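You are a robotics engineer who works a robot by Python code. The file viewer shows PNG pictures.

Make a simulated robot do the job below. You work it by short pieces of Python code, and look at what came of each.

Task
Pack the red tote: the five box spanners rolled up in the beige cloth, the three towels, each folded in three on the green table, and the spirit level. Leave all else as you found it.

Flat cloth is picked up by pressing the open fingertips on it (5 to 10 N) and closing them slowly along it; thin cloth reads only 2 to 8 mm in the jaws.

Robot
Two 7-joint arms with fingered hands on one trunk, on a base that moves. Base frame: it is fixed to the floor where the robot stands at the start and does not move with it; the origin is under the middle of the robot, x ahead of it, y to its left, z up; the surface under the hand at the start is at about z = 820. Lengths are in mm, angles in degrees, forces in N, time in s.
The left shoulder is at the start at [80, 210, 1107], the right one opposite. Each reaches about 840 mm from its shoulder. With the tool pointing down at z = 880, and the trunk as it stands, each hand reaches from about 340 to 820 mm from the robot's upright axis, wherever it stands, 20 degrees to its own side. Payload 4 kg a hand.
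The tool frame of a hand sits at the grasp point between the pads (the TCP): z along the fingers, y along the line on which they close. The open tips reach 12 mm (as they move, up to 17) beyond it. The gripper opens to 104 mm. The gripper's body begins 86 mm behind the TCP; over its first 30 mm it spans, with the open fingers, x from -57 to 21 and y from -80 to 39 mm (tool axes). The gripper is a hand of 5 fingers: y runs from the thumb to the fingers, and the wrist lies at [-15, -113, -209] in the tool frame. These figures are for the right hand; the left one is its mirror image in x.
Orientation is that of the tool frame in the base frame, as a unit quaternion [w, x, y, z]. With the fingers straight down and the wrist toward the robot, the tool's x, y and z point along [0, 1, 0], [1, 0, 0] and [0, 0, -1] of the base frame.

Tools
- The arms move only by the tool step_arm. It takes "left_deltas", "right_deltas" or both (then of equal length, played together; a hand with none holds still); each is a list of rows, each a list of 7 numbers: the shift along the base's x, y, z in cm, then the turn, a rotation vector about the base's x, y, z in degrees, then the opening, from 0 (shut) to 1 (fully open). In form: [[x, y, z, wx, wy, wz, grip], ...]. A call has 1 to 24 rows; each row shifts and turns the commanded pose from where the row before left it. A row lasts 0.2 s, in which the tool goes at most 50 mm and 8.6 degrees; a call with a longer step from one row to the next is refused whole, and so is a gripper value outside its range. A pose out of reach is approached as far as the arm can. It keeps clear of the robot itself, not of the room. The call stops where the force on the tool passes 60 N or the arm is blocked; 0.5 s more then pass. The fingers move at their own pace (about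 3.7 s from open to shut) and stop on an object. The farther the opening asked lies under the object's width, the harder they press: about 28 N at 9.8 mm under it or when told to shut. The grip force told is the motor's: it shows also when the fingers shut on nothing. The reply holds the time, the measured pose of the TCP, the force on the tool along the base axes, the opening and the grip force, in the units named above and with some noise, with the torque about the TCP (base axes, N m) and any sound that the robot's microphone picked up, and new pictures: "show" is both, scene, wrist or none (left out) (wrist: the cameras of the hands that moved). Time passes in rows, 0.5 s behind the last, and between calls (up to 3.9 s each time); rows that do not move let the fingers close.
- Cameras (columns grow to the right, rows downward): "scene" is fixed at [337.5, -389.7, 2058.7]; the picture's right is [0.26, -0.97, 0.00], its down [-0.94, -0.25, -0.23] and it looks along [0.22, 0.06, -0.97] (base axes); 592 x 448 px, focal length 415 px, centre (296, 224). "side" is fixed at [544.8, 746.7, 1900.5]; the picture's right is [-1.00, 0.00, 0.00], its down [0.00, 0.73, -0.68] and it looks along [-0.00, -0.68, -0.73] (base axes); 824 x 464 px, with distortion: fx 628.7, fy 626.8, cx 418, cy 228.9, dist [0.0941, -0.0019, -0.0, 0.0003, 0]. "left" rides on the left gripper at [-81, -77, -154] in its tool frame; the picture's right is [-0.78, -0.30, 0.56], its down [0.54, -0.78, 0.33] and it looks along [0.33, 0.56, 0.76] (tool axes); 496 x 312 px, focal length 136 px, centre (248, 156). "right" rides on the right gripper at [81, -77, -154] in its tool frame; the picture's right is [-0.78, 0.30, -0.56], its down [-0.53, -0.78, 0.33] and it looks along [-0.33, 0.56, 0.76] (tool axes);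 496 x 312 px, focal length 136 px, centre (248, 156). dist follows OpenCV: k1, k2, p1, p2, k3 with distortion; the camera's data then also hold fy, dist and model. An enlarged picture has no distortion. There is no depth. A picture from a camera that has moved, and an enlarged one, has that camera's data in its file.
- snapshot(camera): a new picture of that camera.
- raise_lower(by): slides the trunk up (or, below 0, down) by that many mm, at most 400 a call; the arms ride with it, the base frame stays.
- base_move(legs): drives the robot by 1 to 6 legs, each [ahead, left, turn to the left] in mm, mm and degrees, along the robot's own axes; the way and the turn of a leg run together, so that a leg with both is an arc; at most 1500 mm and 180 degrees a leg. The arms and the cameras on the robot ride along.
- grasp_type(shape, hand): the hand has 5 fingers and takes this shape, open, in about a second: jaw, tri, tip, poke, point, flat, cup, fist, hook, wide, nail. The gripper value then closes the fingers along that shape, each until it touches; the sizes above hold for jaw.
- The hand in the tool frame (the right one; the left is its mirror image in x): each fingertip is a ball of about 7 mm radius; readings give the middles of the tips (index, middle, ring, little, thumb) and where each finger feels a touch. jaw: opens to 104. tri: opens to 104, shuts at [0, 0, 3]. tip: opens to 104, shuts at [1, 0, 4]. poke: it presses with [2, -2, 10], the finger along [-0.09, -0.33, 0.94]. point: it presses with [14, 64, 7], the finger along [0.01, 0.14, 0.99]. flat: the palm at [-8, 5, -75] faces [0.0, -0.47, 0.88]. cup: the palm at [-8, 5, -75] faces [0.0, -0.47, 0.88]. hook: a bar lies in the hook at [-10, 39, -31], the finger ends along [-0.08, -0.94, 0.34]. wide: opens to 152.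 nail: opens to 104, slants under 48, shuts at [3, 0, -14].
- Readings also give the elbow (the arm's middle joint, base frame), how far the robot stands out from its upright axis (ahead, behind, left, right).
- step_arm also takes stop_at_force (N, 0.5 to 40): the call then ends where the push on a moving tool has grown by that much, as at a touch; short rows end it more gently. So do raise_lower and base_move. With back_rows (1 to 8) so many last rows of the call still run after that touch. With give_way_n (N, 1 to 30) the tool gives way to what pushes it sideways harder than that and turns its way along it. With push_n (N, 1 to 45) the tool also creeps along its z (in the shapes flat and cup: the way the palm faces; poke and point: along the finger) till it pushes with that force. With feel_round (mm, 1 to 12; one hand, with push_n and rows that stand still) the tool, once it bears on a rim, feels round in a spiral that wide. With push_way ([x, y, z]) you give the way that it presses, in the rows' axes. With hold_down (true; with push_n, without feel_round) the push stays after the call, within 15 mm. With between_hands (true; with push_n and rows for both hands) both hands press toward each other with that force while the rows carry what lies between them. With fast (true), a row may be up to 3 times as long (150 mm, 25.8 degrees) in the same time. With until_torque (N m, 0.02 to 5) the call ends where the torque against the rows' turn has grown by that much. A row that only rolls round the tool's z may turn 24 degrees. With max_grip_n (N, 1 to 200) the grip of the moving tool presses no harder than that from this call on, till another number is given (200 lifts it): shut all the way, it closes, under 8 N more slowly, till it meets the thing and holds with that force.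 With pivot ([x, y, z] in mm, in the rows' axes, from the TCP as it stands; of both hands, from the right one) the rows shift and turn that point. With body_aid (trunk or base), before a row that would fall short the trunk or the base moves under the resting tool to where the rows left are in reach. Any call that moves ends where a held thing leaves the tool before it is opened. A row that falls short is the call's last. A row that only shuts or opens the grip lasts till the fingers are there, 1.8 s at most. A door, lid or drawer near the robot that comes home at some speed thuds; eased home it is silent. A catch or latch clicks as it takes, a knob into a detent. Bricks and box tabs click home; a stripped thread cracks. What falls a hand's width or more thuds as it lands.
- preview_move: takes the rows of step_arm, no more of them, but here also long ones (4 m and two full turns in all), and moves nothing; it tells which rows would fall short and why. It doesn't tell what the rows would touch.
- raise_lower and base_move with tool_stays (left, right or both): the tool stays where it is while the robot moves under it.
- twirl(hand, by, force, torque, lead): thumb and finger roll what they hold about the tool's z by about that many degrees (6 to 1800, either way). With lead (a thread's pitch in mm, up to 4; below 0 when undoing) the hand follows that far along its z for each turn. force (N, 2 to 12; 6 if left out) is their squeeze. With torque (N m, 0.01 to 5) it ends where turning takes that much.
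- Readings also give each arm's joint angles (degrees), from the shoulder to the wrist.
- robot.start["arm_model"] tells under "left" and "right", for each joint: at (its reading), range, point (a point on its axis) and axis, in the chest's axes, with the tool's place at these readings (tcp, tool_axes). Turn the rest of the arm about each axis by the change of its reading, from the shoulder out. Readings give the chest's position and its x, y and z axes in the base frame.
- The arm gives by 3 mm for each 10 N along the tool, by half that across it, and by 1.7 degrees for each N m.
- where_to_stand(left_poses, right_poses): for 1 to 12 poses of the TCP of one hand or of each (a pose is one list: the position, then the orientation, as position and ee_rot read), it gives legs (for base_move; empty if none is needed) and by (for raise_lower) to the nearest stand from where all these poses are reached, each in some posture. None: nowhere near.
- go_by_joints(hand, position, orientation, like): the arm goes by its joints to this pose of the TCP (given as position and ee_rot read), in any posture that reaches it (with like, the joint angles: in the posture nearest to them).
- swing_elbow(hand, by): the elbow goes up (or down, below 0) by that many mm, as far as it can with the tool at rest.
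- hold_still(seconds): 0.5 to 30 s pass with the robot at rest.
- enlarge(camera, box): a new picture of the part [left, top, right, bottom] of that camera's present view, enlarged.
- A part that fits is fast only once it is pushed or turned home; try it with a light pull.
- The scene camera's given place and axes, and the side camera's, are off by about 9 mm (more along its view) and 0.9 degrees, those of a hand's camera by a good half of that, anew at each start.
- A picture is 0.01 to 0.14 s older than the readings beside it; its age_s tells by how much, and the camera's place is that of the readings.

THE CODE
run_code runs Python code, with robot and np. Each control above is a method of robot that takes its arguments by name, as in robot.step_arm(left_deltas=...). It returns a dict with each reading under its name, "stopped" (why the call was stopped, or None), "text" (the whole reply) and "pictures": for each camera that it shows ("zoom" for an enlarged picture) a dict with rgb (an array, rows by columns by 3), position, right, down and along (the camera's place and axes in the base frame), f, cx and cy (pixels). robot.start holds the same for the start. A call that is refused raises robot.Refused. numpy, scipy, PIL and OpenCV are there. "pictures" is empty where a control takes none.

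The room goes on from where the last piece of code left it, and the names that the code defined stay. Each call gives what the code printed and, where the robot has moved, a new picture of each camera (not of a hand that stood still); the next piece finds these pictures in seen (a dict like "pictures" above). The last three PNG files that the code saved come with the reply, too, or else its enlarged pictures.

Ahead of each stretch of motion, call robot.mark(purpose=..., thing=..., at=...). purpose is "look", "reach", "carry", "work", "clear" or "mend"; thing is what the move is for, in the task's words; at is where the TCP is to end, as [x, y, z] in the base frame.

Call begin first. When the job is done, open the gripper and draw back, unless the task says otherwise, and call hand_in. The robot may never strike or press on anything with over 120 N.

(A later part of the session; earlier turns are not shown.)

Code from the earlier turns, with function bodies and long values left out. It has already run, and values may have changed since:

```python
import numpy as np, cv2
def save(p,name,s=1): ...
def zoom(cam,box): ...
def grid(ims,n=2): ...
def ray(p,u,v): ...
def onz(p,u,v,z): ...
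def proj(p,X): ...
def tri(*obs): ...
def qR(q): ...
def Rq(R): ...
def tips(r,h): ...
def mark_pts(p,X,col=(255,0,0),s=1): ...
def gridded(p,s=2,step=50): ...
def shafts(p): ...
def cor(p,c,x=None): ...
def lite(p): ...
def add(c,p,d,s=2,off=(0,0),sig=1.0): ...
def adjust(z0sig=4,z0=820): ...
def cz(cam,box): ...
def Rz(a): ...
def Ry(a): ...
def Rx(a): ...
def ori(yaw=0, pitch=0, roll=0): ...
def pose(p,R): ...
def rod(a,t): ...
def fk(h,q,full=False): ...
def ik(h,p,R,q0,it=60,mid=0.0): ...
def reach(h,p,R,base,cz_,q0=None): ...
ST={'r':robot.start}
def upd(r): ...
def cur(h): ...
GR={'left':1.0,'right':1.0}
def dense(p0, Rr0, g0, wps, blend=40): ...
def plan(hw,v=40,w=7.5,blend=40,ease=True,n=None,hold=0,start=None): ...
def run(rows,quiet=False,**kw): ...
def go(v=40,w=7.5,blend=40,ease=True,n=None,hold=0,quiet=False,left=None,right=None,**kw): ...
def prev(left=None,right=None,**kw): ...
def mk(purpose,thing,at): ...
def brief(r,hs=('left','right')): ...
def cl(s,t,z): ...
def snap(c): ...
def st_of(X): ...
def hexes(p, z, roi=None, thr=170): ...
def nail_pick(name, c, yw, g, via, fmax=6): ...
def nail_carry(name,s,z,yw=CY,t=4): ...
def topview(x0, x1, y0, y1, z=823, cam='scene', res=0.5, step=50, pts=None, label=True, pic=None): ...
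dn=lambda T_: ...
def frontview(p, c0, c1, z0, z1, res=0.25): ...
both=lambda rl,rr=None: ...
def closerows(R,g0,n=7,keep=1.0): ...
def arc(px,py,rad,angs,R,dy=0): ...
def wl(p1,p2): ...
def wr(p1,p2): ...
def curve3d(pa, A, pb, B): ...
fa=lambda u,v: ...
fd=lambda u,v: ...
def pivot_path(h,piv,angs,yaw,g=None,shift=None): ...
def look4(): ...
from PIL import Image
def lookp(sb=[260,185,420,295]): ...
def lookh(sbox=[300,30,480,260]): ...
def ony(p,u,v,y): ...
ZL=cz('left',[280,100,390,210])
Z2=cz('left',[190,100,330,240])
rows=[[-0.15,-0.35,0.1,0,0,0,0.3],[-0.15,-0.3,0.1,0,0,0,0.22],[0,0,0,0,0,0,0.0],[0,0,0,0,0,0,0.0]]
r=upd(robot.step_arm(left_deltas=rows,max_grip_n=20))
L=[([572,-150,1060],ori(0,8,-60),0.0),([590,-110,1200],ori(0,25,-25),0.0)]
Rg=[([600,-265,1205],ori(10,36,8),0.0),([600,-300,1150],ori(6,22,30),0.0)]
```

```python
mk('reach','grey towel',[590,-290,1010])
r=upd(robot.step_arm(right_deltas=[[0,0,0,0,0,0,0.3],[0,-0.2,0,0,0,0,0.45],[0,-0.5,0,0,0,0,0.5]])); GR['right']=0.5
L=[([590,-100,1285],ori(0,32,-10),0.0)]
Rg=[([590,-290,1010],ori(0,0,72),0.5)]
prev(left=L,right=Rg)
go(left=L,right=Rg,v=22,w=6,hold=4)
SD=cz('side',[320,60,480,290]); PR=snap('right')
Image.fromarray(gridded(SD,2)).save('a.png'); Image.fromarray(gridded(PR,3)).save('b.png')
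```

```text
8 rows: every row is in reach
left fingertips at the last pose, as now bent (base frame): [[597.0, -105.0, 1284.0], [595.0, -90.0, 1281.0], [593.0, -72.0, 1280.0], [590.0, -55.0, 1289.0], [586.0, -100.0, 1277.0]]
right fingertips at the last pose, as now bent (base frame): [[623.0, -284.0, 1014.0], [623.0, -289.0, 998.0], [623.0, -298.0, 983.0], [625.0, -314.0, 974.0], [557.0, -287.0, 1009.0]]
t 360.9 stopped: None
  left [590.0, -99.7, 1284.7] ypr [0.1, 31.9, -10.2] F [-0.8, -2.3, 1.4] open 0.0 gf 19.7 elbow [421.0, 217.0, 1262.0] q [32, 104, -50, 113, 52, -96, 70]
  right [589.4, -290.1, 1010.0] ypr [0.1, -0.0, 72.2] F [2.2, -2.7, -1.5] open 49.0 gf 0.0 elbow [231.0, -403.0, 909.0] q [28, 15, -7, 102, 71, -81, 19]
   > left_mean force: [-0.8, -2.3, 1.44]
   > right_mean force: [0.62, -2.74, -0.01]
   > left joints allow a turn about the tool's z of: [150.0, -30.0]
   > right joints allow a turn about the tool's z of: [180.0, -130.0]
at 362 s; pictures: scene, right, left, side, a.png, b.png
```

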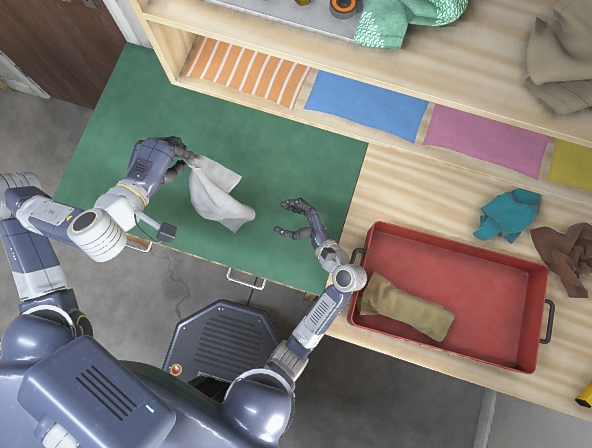

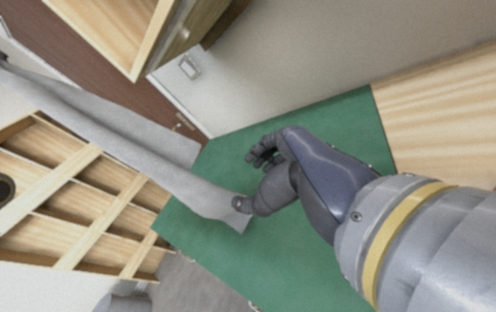

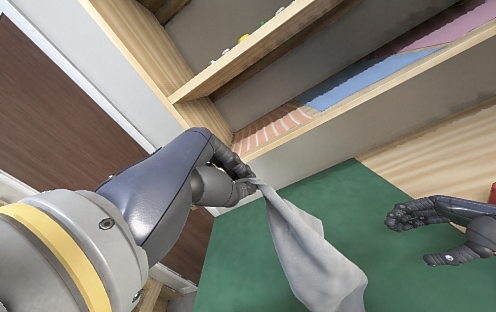

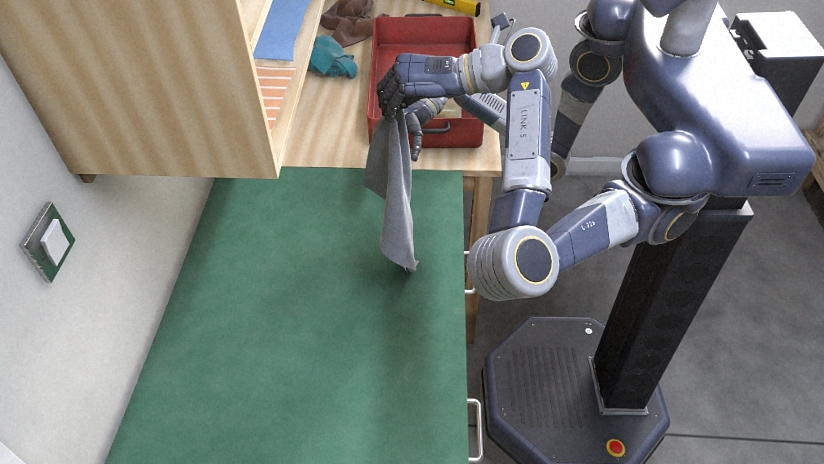

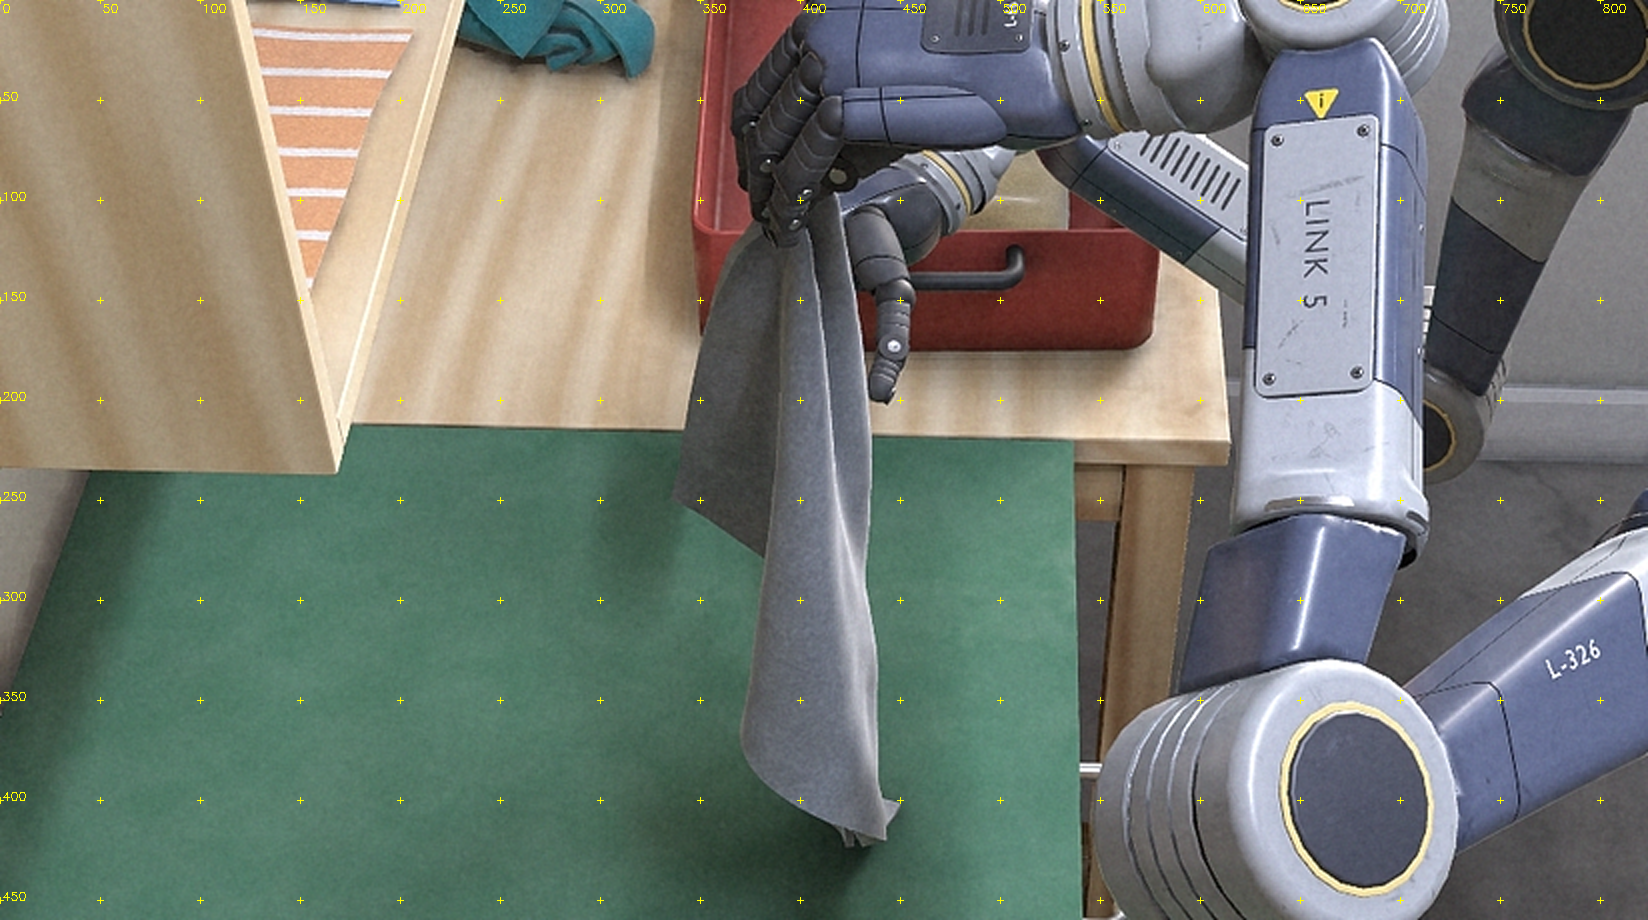

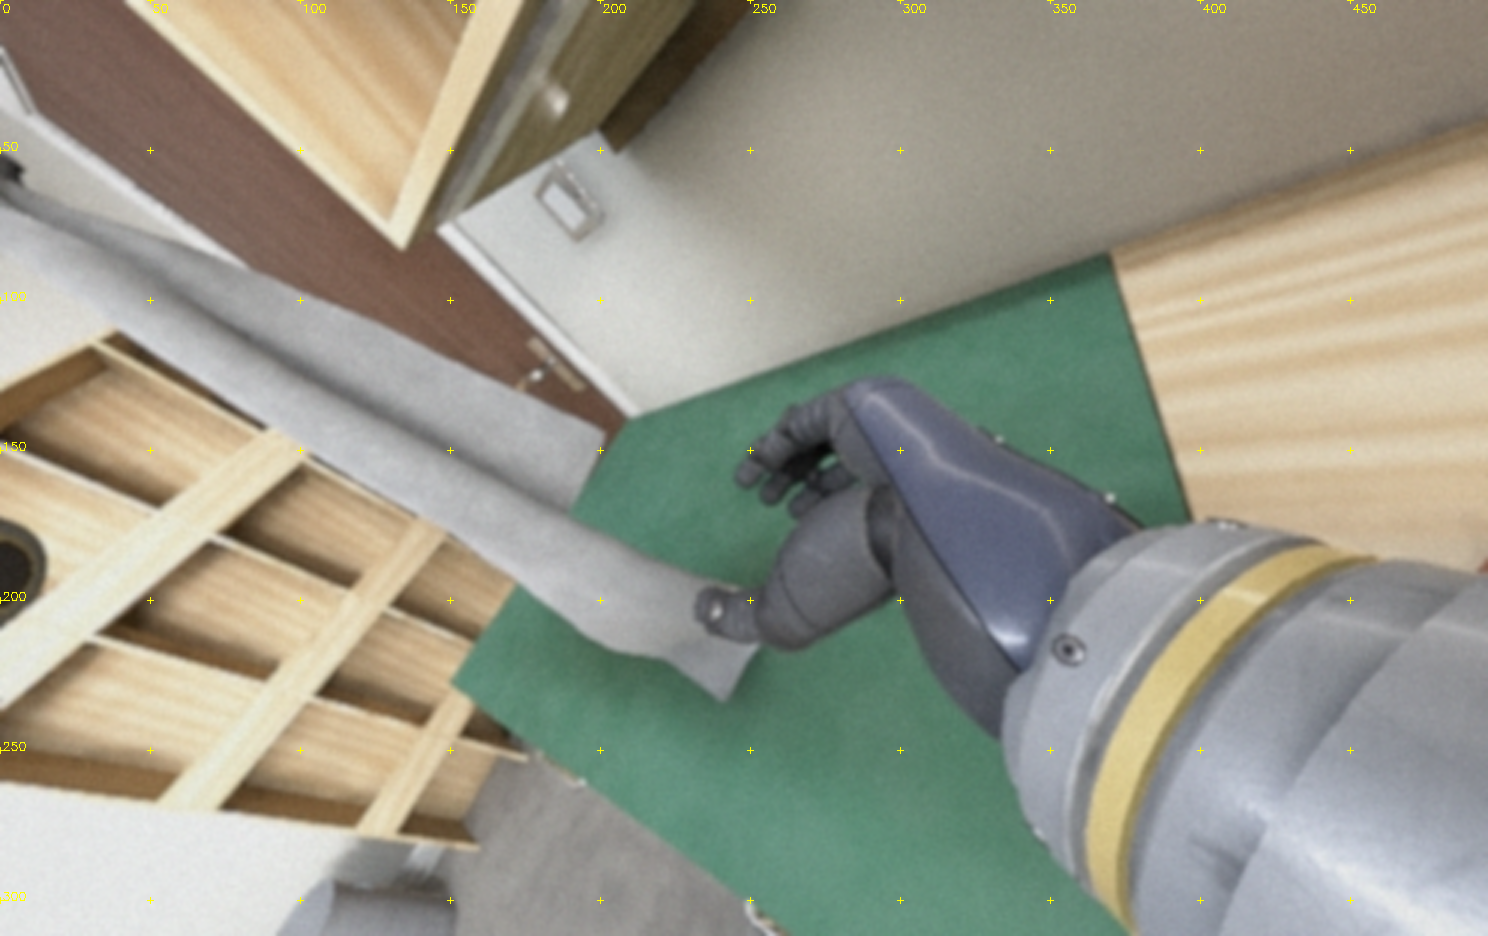

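```python
SC=cz('scene',[170,130,290,240]); Image.fromarray(gridded(SC,2)).save('a.png')
print('corner',tri((SD,336,249),(PR,202,145)))
print('low corner',tri((SD,443,420),(PR,200,213)))
Image.fromarray(gridded(cz('left',[230,160,400,312]),3)).save('b.png')
```

```text
corner (array([ 657.7, -165.6, 1042.6]), [0.6, 0.6])
low corner (array([555.5, -61.3, 904. ]), [2.9, 2.9])
at 362 s; pictures: a.png, b.png
```

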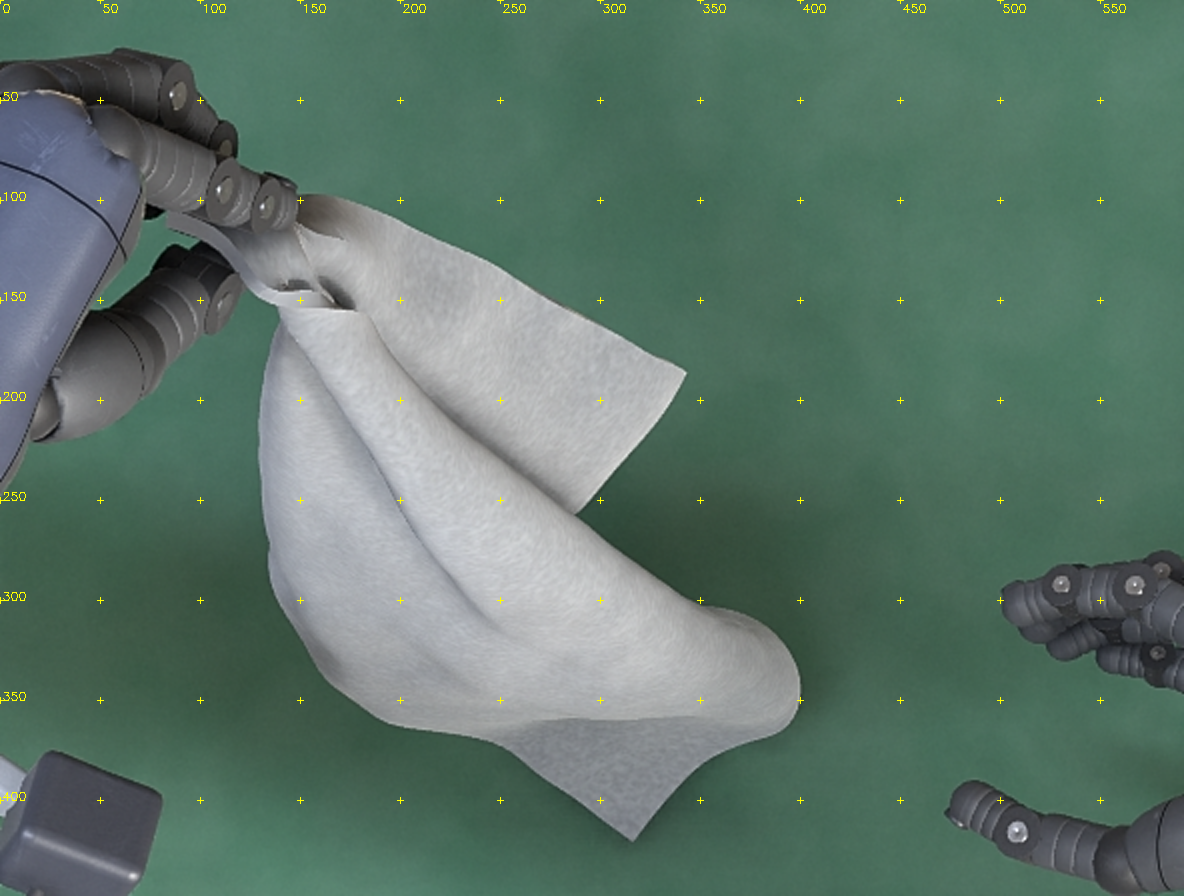

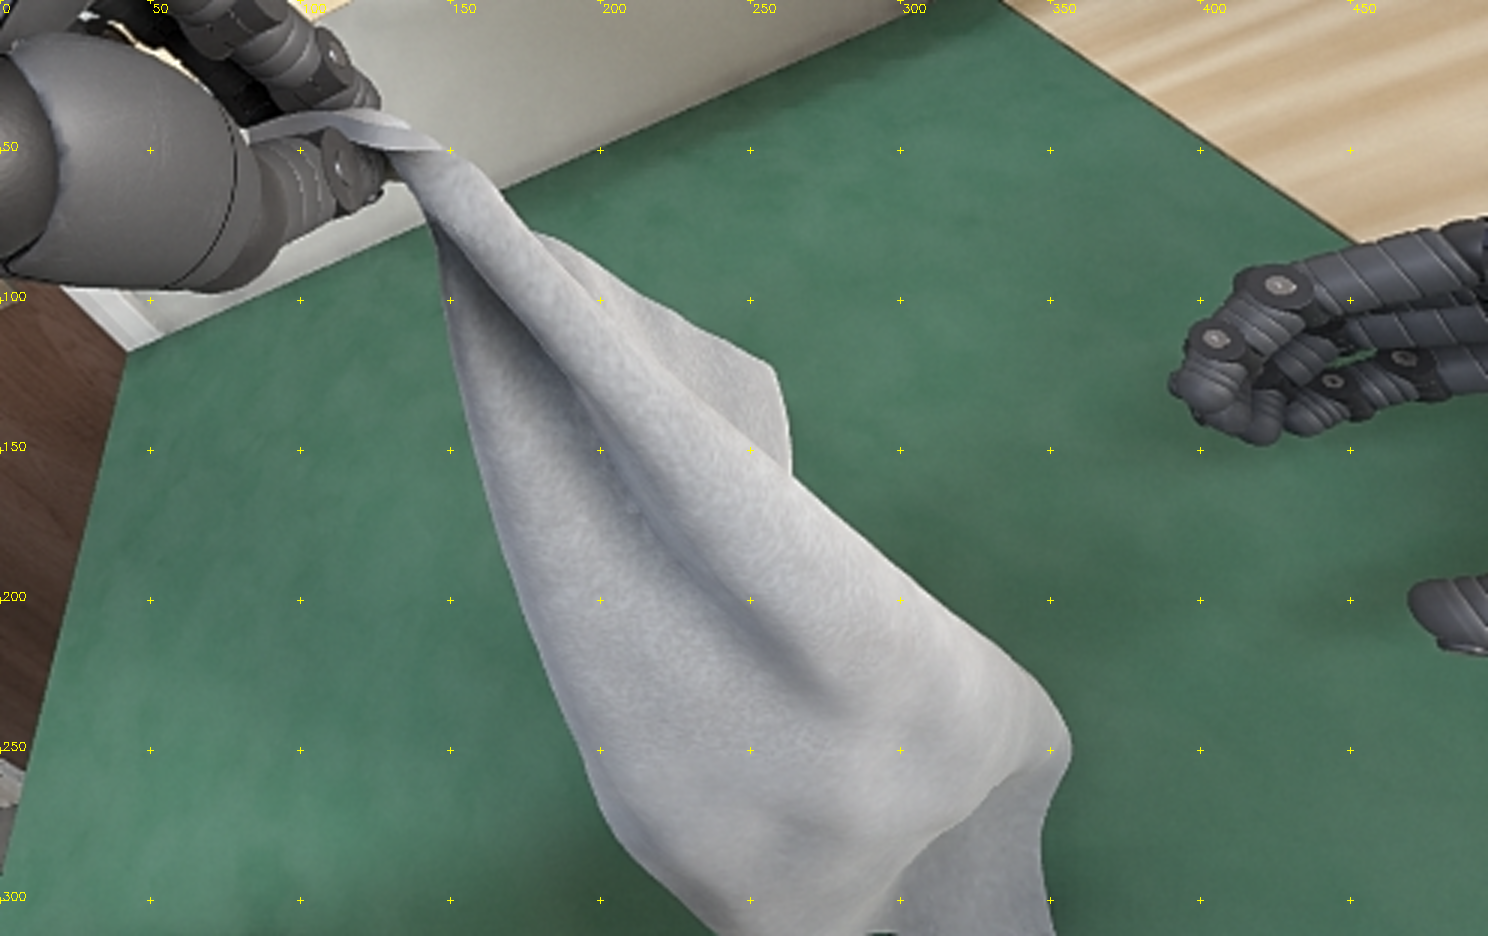

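```python
C=tri((SD,336,249),(PR,202,145),(SC,343,187))[0]; print(C)
hb=curve3d.__doc__; 
# bottom hem and upper hem, by planes through two views
def line3(p,a,b,q,c,d):
    n1=np.cross(ray(p,*a)[1],ray(p,*b)[1]); n2=np.cross(ray(q,*c)[1],ray(q,*d)[1]); v=np.cross(n1,n2); v/=np.linalg.norm(v)
    if np.dot(v,ray(p,*b)[1]-ray(p,*a)[1])<0: v=-v
    return v
bdir=line3(SD,(336,249),(382,278),SC,(343,187),(312,228)); adir=line3(SD,(336,249),(347,190),PR,(202,145),(165,127))
print(bdir.round(2),adir.round(2),np.degrees(np.arccos(adir@bdir)))
```

```text
[ 658.  -164.2 1043. ]
[-0.85  0.4  -0.35] [-0.17  0.27  0.95] 94.75144894798986
at 362 s; pictures: none, as the robot has not moved
```

```python
Rc=ori(40,0,80); pin=C+18*(adir+bdir); pt=pin-2*Rc[:,2]+[0,0,-1]; print(pin,pt)
W=[(pt-55*Rc[:,2],Rc,0.5),(pt,Rc,0.45)]
for p_,R_,g in W: print('cam',(p_+R_@[81,-77,-154]).round(0),'wrist',(p_+R_@[-15,-113,-209]).round(0))
prev(right=W)
mk('reach','grey towel',pt)
go(right=W,v=22,w=7,blend=20,hold=1)
Image.fromarray(grid([cz('right',[160,100,310,240])['rgb'],cz('side',[330,130,430,230])['rgb'],cz('scene',[200,140,290,220])['rgb']])).save('a.png')
```

```text
[ 639.68118948 -152.18504064 1053.69513364] [ 640.94723393 -153.69385365 1053.04242999]
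cam [ 705. -350. 1169.] wrist [ 723. -427. 1084.]
cam [ 670. -309. 1160.] wrist [ 688. -386. 1075.]
8 rows: every row is in reach
right fingertips at the last pose, as now bent (base frame): [[663.0, -129.0, 1058.0], [665.0, -131.0, 1042.0], [670.0, -136.0, 1026.0], [681.0, -146.0, 1014.0], [614.0, -172.0, 1053.0]]
t 364.8 stopped: None
  right [641.6, -152.4, 1052.7] ypr [39.8, -0.2, 79.7] F [-0.6, -3.7, -1.0] open 47.0 gf 0.1 elbow [395.0, -406.0, 997.0] q [8, 50, -13, 53, 92, -91, 6]
   > right joints allow a turn about the tool's z of: [90.0, -50.0]
at 366 s; pictures: scene, right, side, a.png
```

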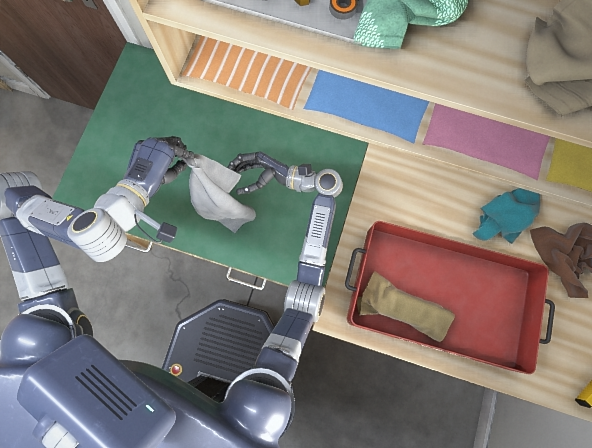

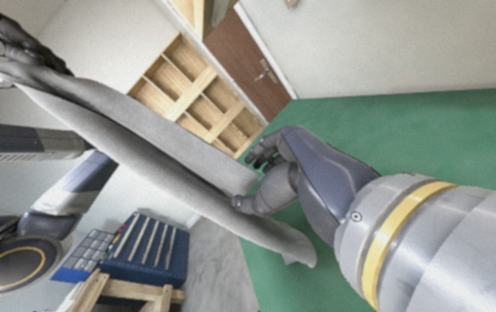

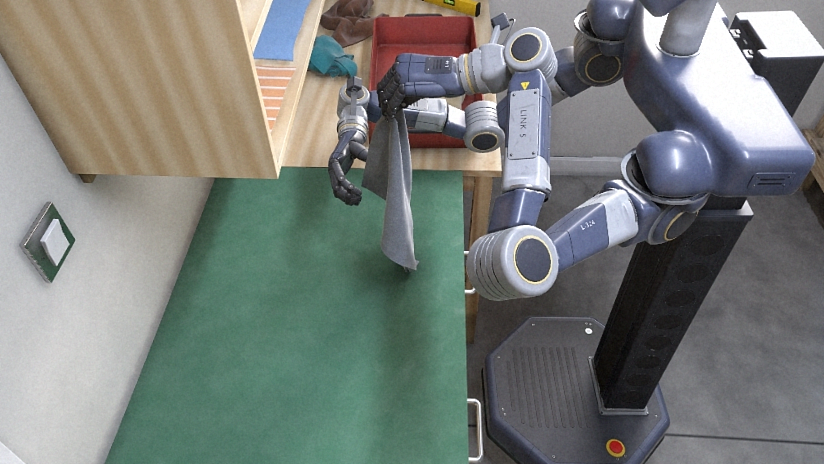

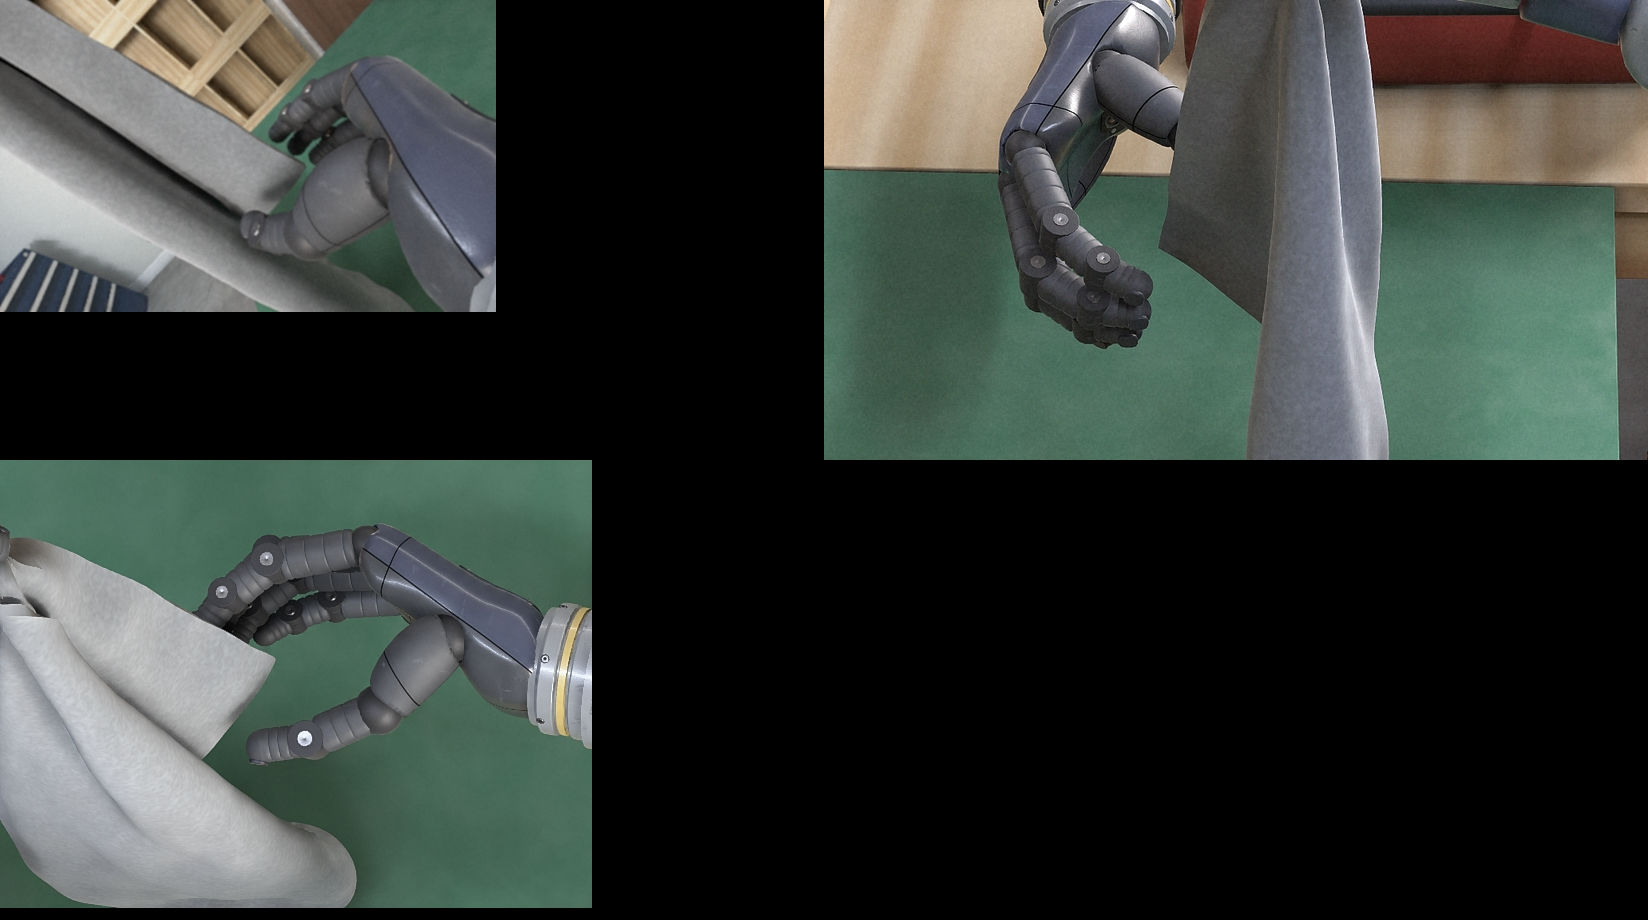

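```python
r=upd(robot.step_arm(right_deltas=[[0,0,0,0,0,0,0.2],[0,0,0,0,0,0,0.0],[0,0,0,0,0,0,0.0]],max_grip_n=20)); GR['right']=0.0; brief(r,['right'])
L=[([570,-80,1275],ori(-1,32,-8),0.0),([550,-55,1255],ori(-3,30,-4),0.0),([535,-45,1245],ori(-5,28,0),0.0)]
Rg=[([600,-205,1095],ori(28,8,58),0.0),([565,-258,1165],ori(15,18,28),0.0),([535,-279,1245],ori(5,28,0),0.0)]
prev(left=L,right=Rg)
mk('work','grey towel',Rg[-1][0])
go(left=L,right=Rg,v=24,w=7,blend=30,hold=3)
def lookh(sbox=[320,40,520,320]):
    Image.fromarray(grid([snap('left')['rgb'],snap('right')['rgb'],cz('scene',[140,120,340,290])['rgb'],cz('side',sbox)['rgb']])).save('b.png')
lookh()
```

```text
t 368.9 stopped: None
  right [641.7, -152.8, 1053.0] ypr [39.7, -0.1, 79.7] F [-0.5, -3.5, -0.8] open 0.0 gf 19.4 elbow [395.0, -406.0, 997.0] q [8, 50, -13, 53, 92, -91, 6]
   > left_mean force: [-0.06, -0.87, 0.66]
   > right_mean force: [-0.57, -3.66, -1.04]
   > right joints allow a turn about the tool's z of: [90.0, -50.0]
15 rows: every row is in reach
left fingertips at the last pose, as now bent (base frame): [[541.0, -50.0, 1243.0], [540.0, -34.0, 1242.0], [537.0, -17.0, 1245.0], [535.0, -2.0, 1257.0], [530.0, -44.0, 1238.0]]
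right fingertips at the last pose, as now bent (base frame): [[541.0, -274.0, 1243.0], [539.0, -291.0, 1242.0], [537.0, -307.0, 1244.0], [534.0, -323.0, 1256.0], [530.0, -282.0, 1238.0]]
t 373.2 stopped: None
  left [534.9, -45.5, 1245.4] ypr [-5.1, 28.4, 0.2] F [1.0, -5.0, 1.0] open 0.0 gf 20.3 elbow [392.0, 255.0, 1253.0] q [42, 102, -44, 125, 61, -104, 67]
  right [534.7, -279.0, 1245.3] ypr [5.1, 27.6, 0.2] F [1.2, 4.3, -1.4] open 0.0 gf 19.7 elbow [418.0, -555.0, 1222.0] q [35, 96, -40, 125, 56, -112, 62]
   > left_mean force: [0.91, -4.81, 0.98]
   > right_mean force: [0.48, 4.5, -1.14]
   > left joints allow a turn about the tool's z of: [140.0, 0.0]
   > right joints allow a turn about the tool's z of: [10.0, -140.0]
at 375 s; pictures: scene, right, left, side, b.png
```

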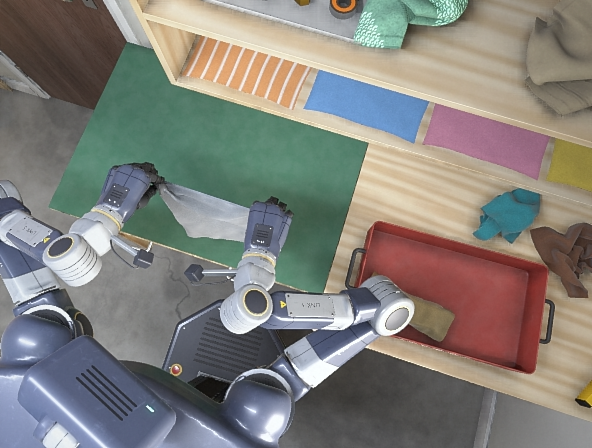

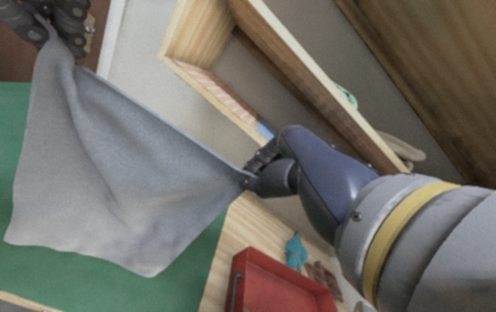

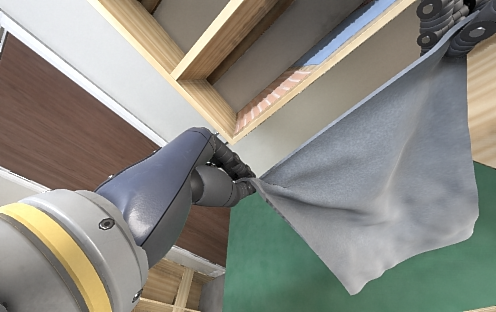

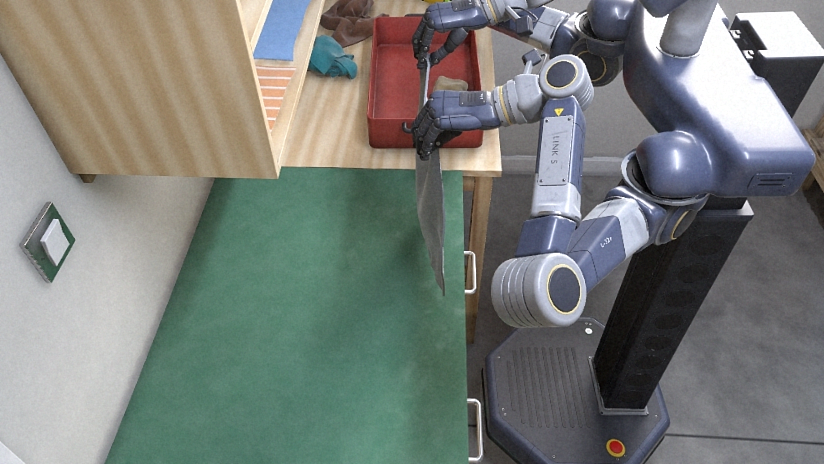

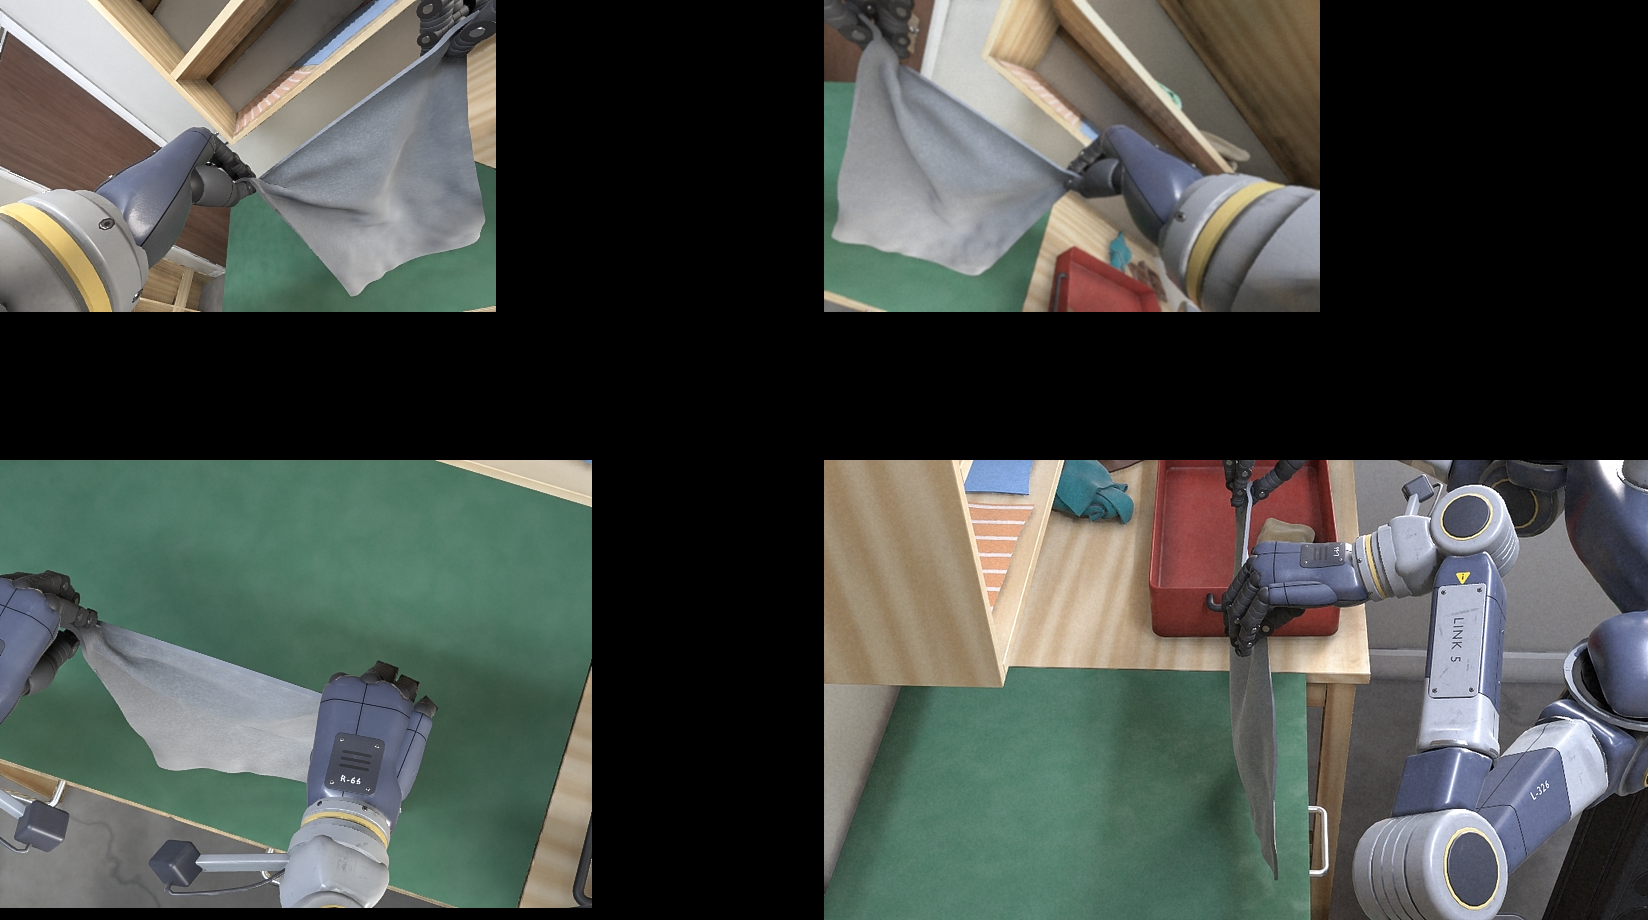

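```python
PL=snap('left'); PR=snap('right'); SD=snap('side')
BL=tri((PL,353,296),(PR,5,240),(SD,444,295)); BR=tri((PL,478,237),(PR,152,277)); print(BL,BR)
Image.fromarray(grid([cz('left',[220,140,300,220])['rgb'],cz('right',[200,140,290,220])['rgb'],cz('left',[390,0,496,90])['rgb'],cz('right',[0,0,120,90])['rgb']])).save('a.png')
print(tips(ST['r'],'left')[[0,1,4]].mean(0),tips(ST['r'],'right')[[0,1,4]].mean(0))
```

```text
(array([495.1, -30.6, 861.2]), [2.8, 3.1, 0.8]) (array([ 519.1, -293.9,  857.8]), [3.3, 3.3])
[ 537.03672137  -42.93138552 1241.81577883] [ 536.4008164  -281.57981003 1241.27941085]
at 376 s; pictures: a.png
```

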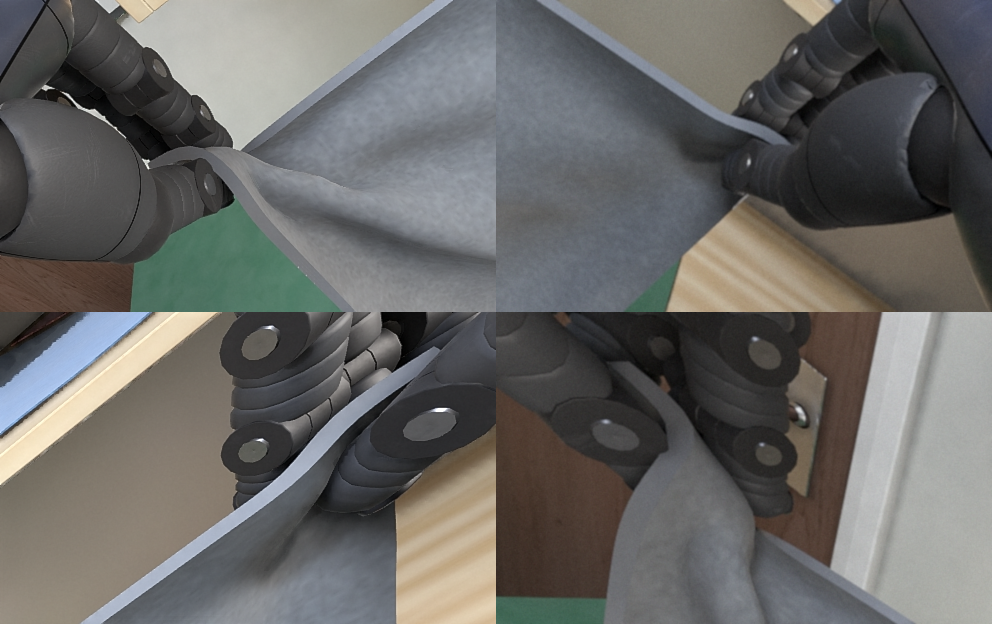

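```python
def two(x,z,pit,yc=-162,hs=115.0,yw=5,g=0.0,dx=0):
    return (np.array([x+dx,yc+hs,z]),ori(-yw,pit,0),g),(np.array([x-dx,yc-hs,z]),ori(yw,pit,0),g)
def go2(ws,**kw):
    L=[a for a,b in ws]; Rg=[b for a,b in ws]
    if kw.pop('pv',False): prev(left=L,right=Rg); return
    return go(left=L,right=Rg,**kw)
ws=[two(512,1215,28),two(545,1180,28),two(700,1030,26),two(822,912,22)]
go2(ws,pv=True)
mk('work','grey towel',ws[-1][1][0])
go2(ws,v=28,blend=20,hold=1)
Image.fromarray(topview(430,900,-400,60,z=825,res=0.5)).save('a.png')
lookh([260,170,480,330])
```

```text
13 rows: every row is in reach
left fingertips at the last pose, as now bent (base frame): [[828.0, -51.0, 908.0], [827.0, -36.0, 908.0], [825.0, -19.0, 911.0], [823.0, -3.0, 923.0], [816.0, -45.0, 905.0]]
right fingertips at the last pose, as now bent (base frame): [[829.0, -272.0, 909.0], [825.0, -289.0, 909.0], [825.0, -305.0, 911.0], [822.0, -320.0, 923.0], [817.0, -279.0, 905.0]]
t 380.6 stopped: None
  left [821.9, -47.0, 912.3] ypr [-5.0, 21.9, -0.0] F [-2.0, -1.6, -0.3] open 0.0 gf 20.0 elbow [423.0, 192.0, 1103.0] q [27, 70, -90, 66, 21, -40, 63]
  right [822.4, -277.0, 912.2] ypr [5.1, 21.9, -0.2] F [0.4, 1.4, -0.3] open 0.0 gf 20.2 elbow [421.0, -514.0, 1094.0] q [26, 69, -88, 66, 20, -41, 61]
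   > left joints allow a turn about the tool's z of: [20.0, -100.0]
   > right joints allow a turn about the tool's z of: [100.0, -20.0]
at 381 s; pictures: scene, right, left, side, a.png, b.png
```

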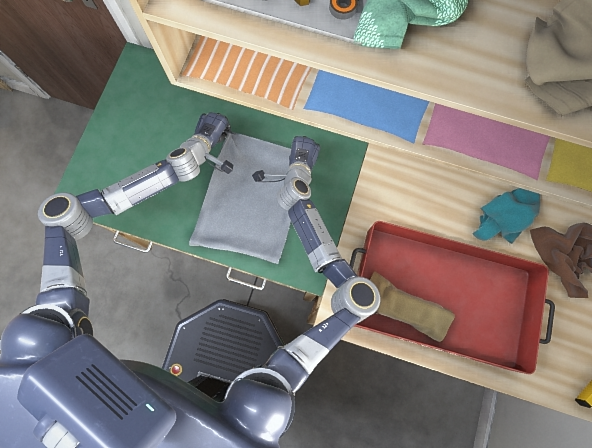

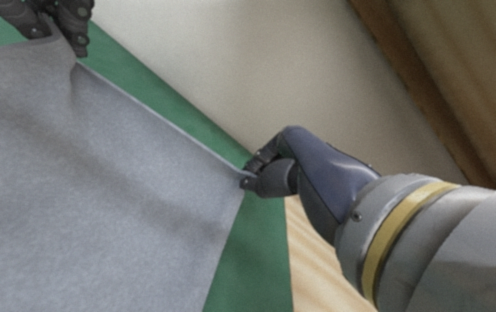

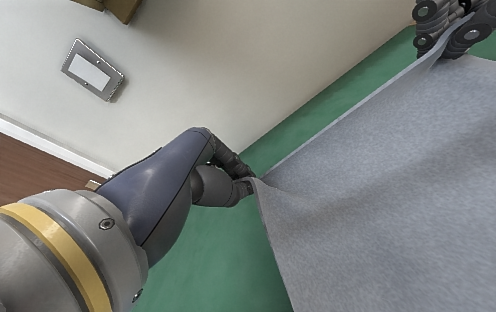

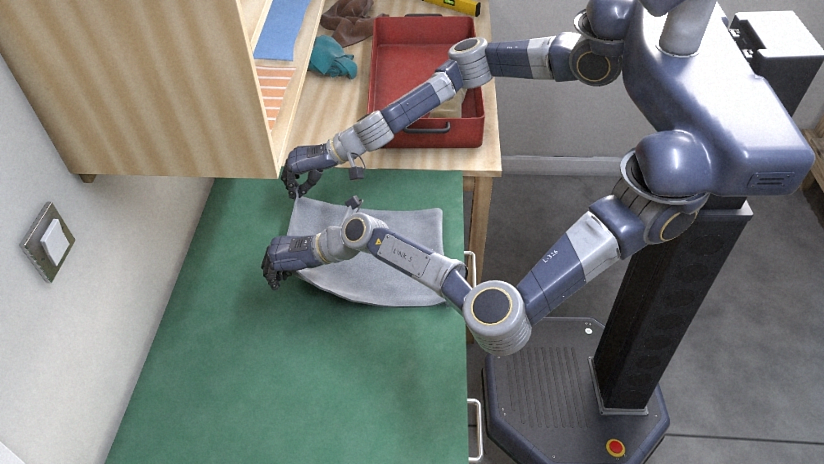

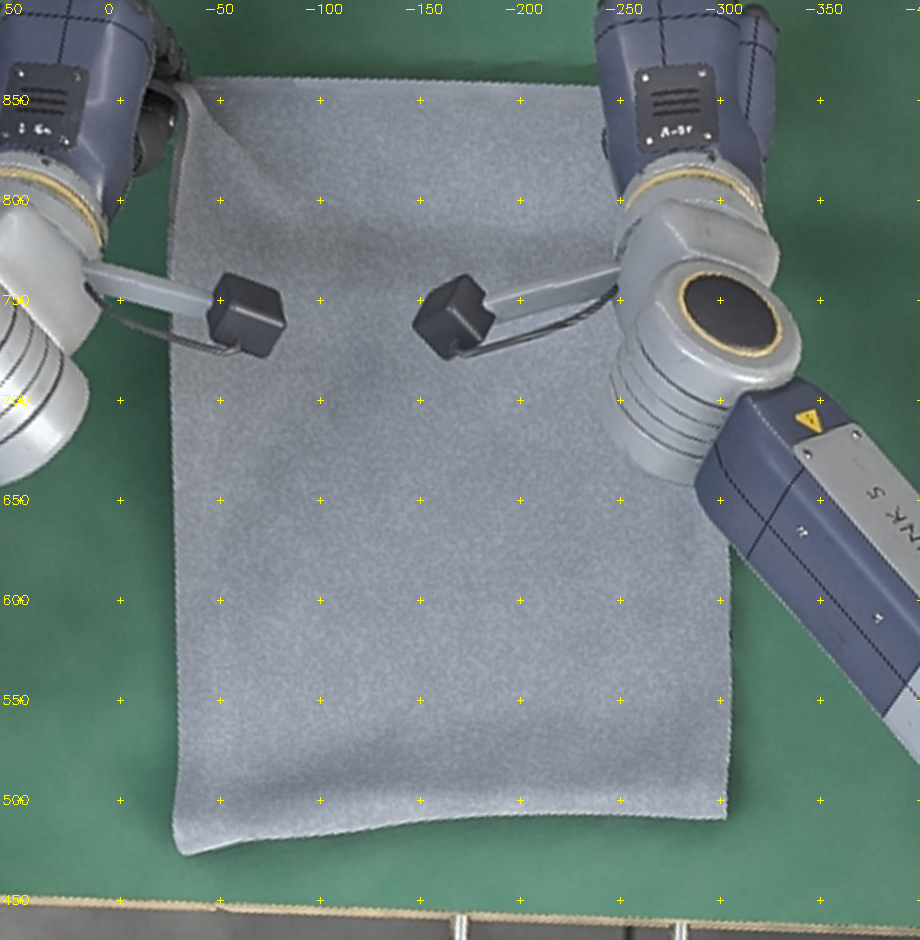

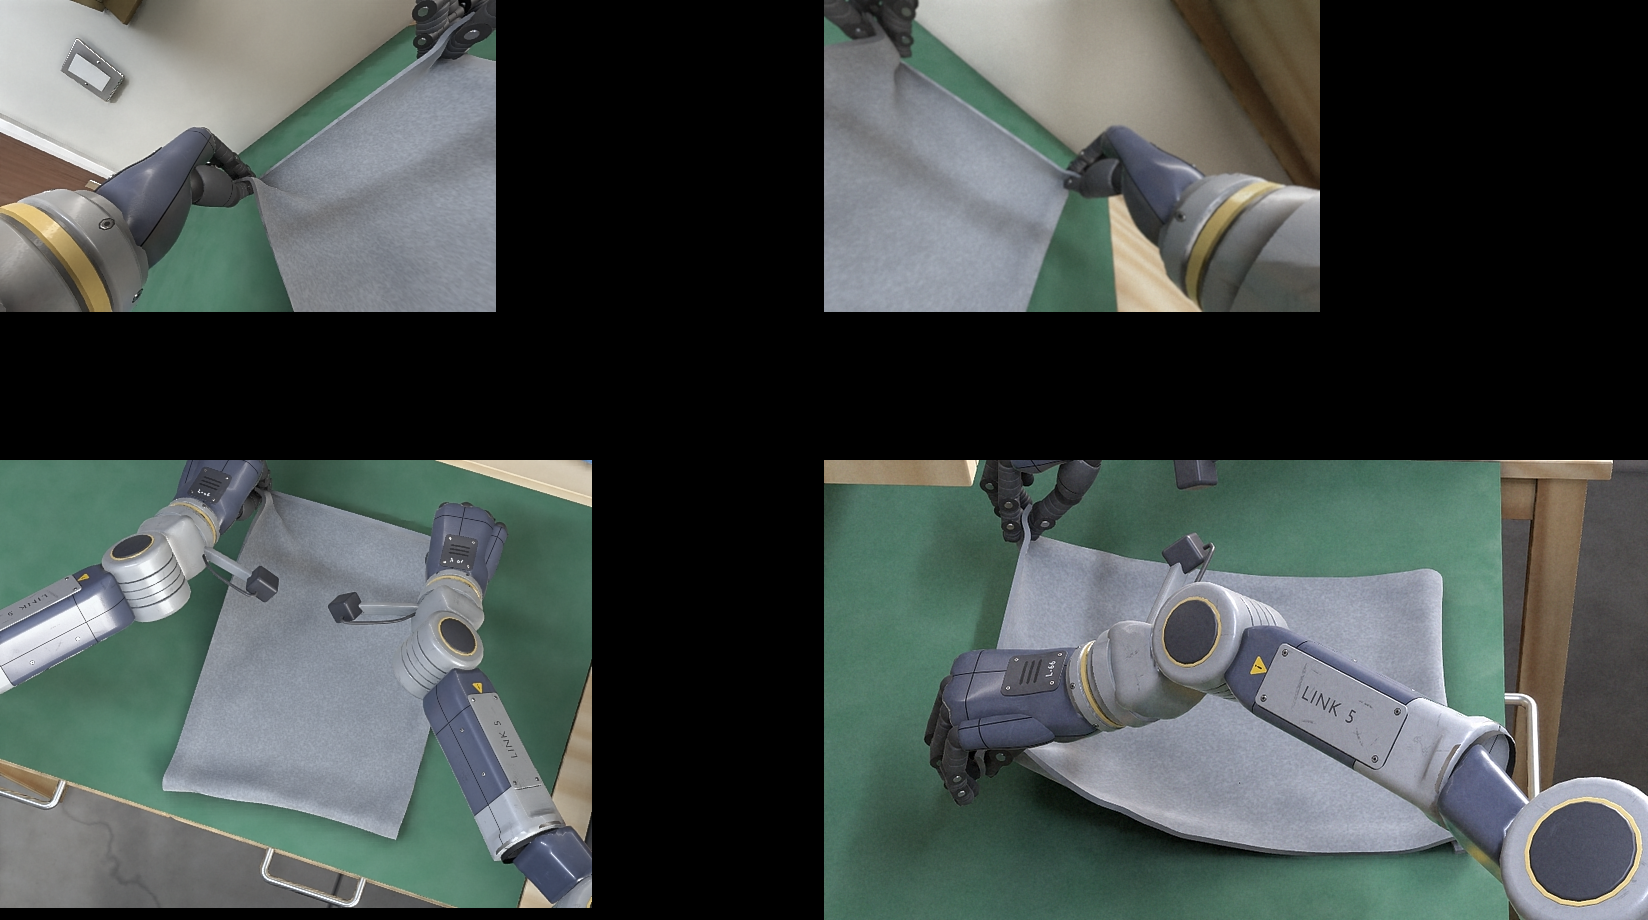

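```python
Image.fromarray(grid([cz('side',[410,275,470,320])['rgb'],cz('side',[400,195,470,250])['rgb'],cz('scene',[180,215,290,275])['rgb'],snap('left')['rgb']])).save('a.png')
```

```text
at 381 s; pictures: a.png
```

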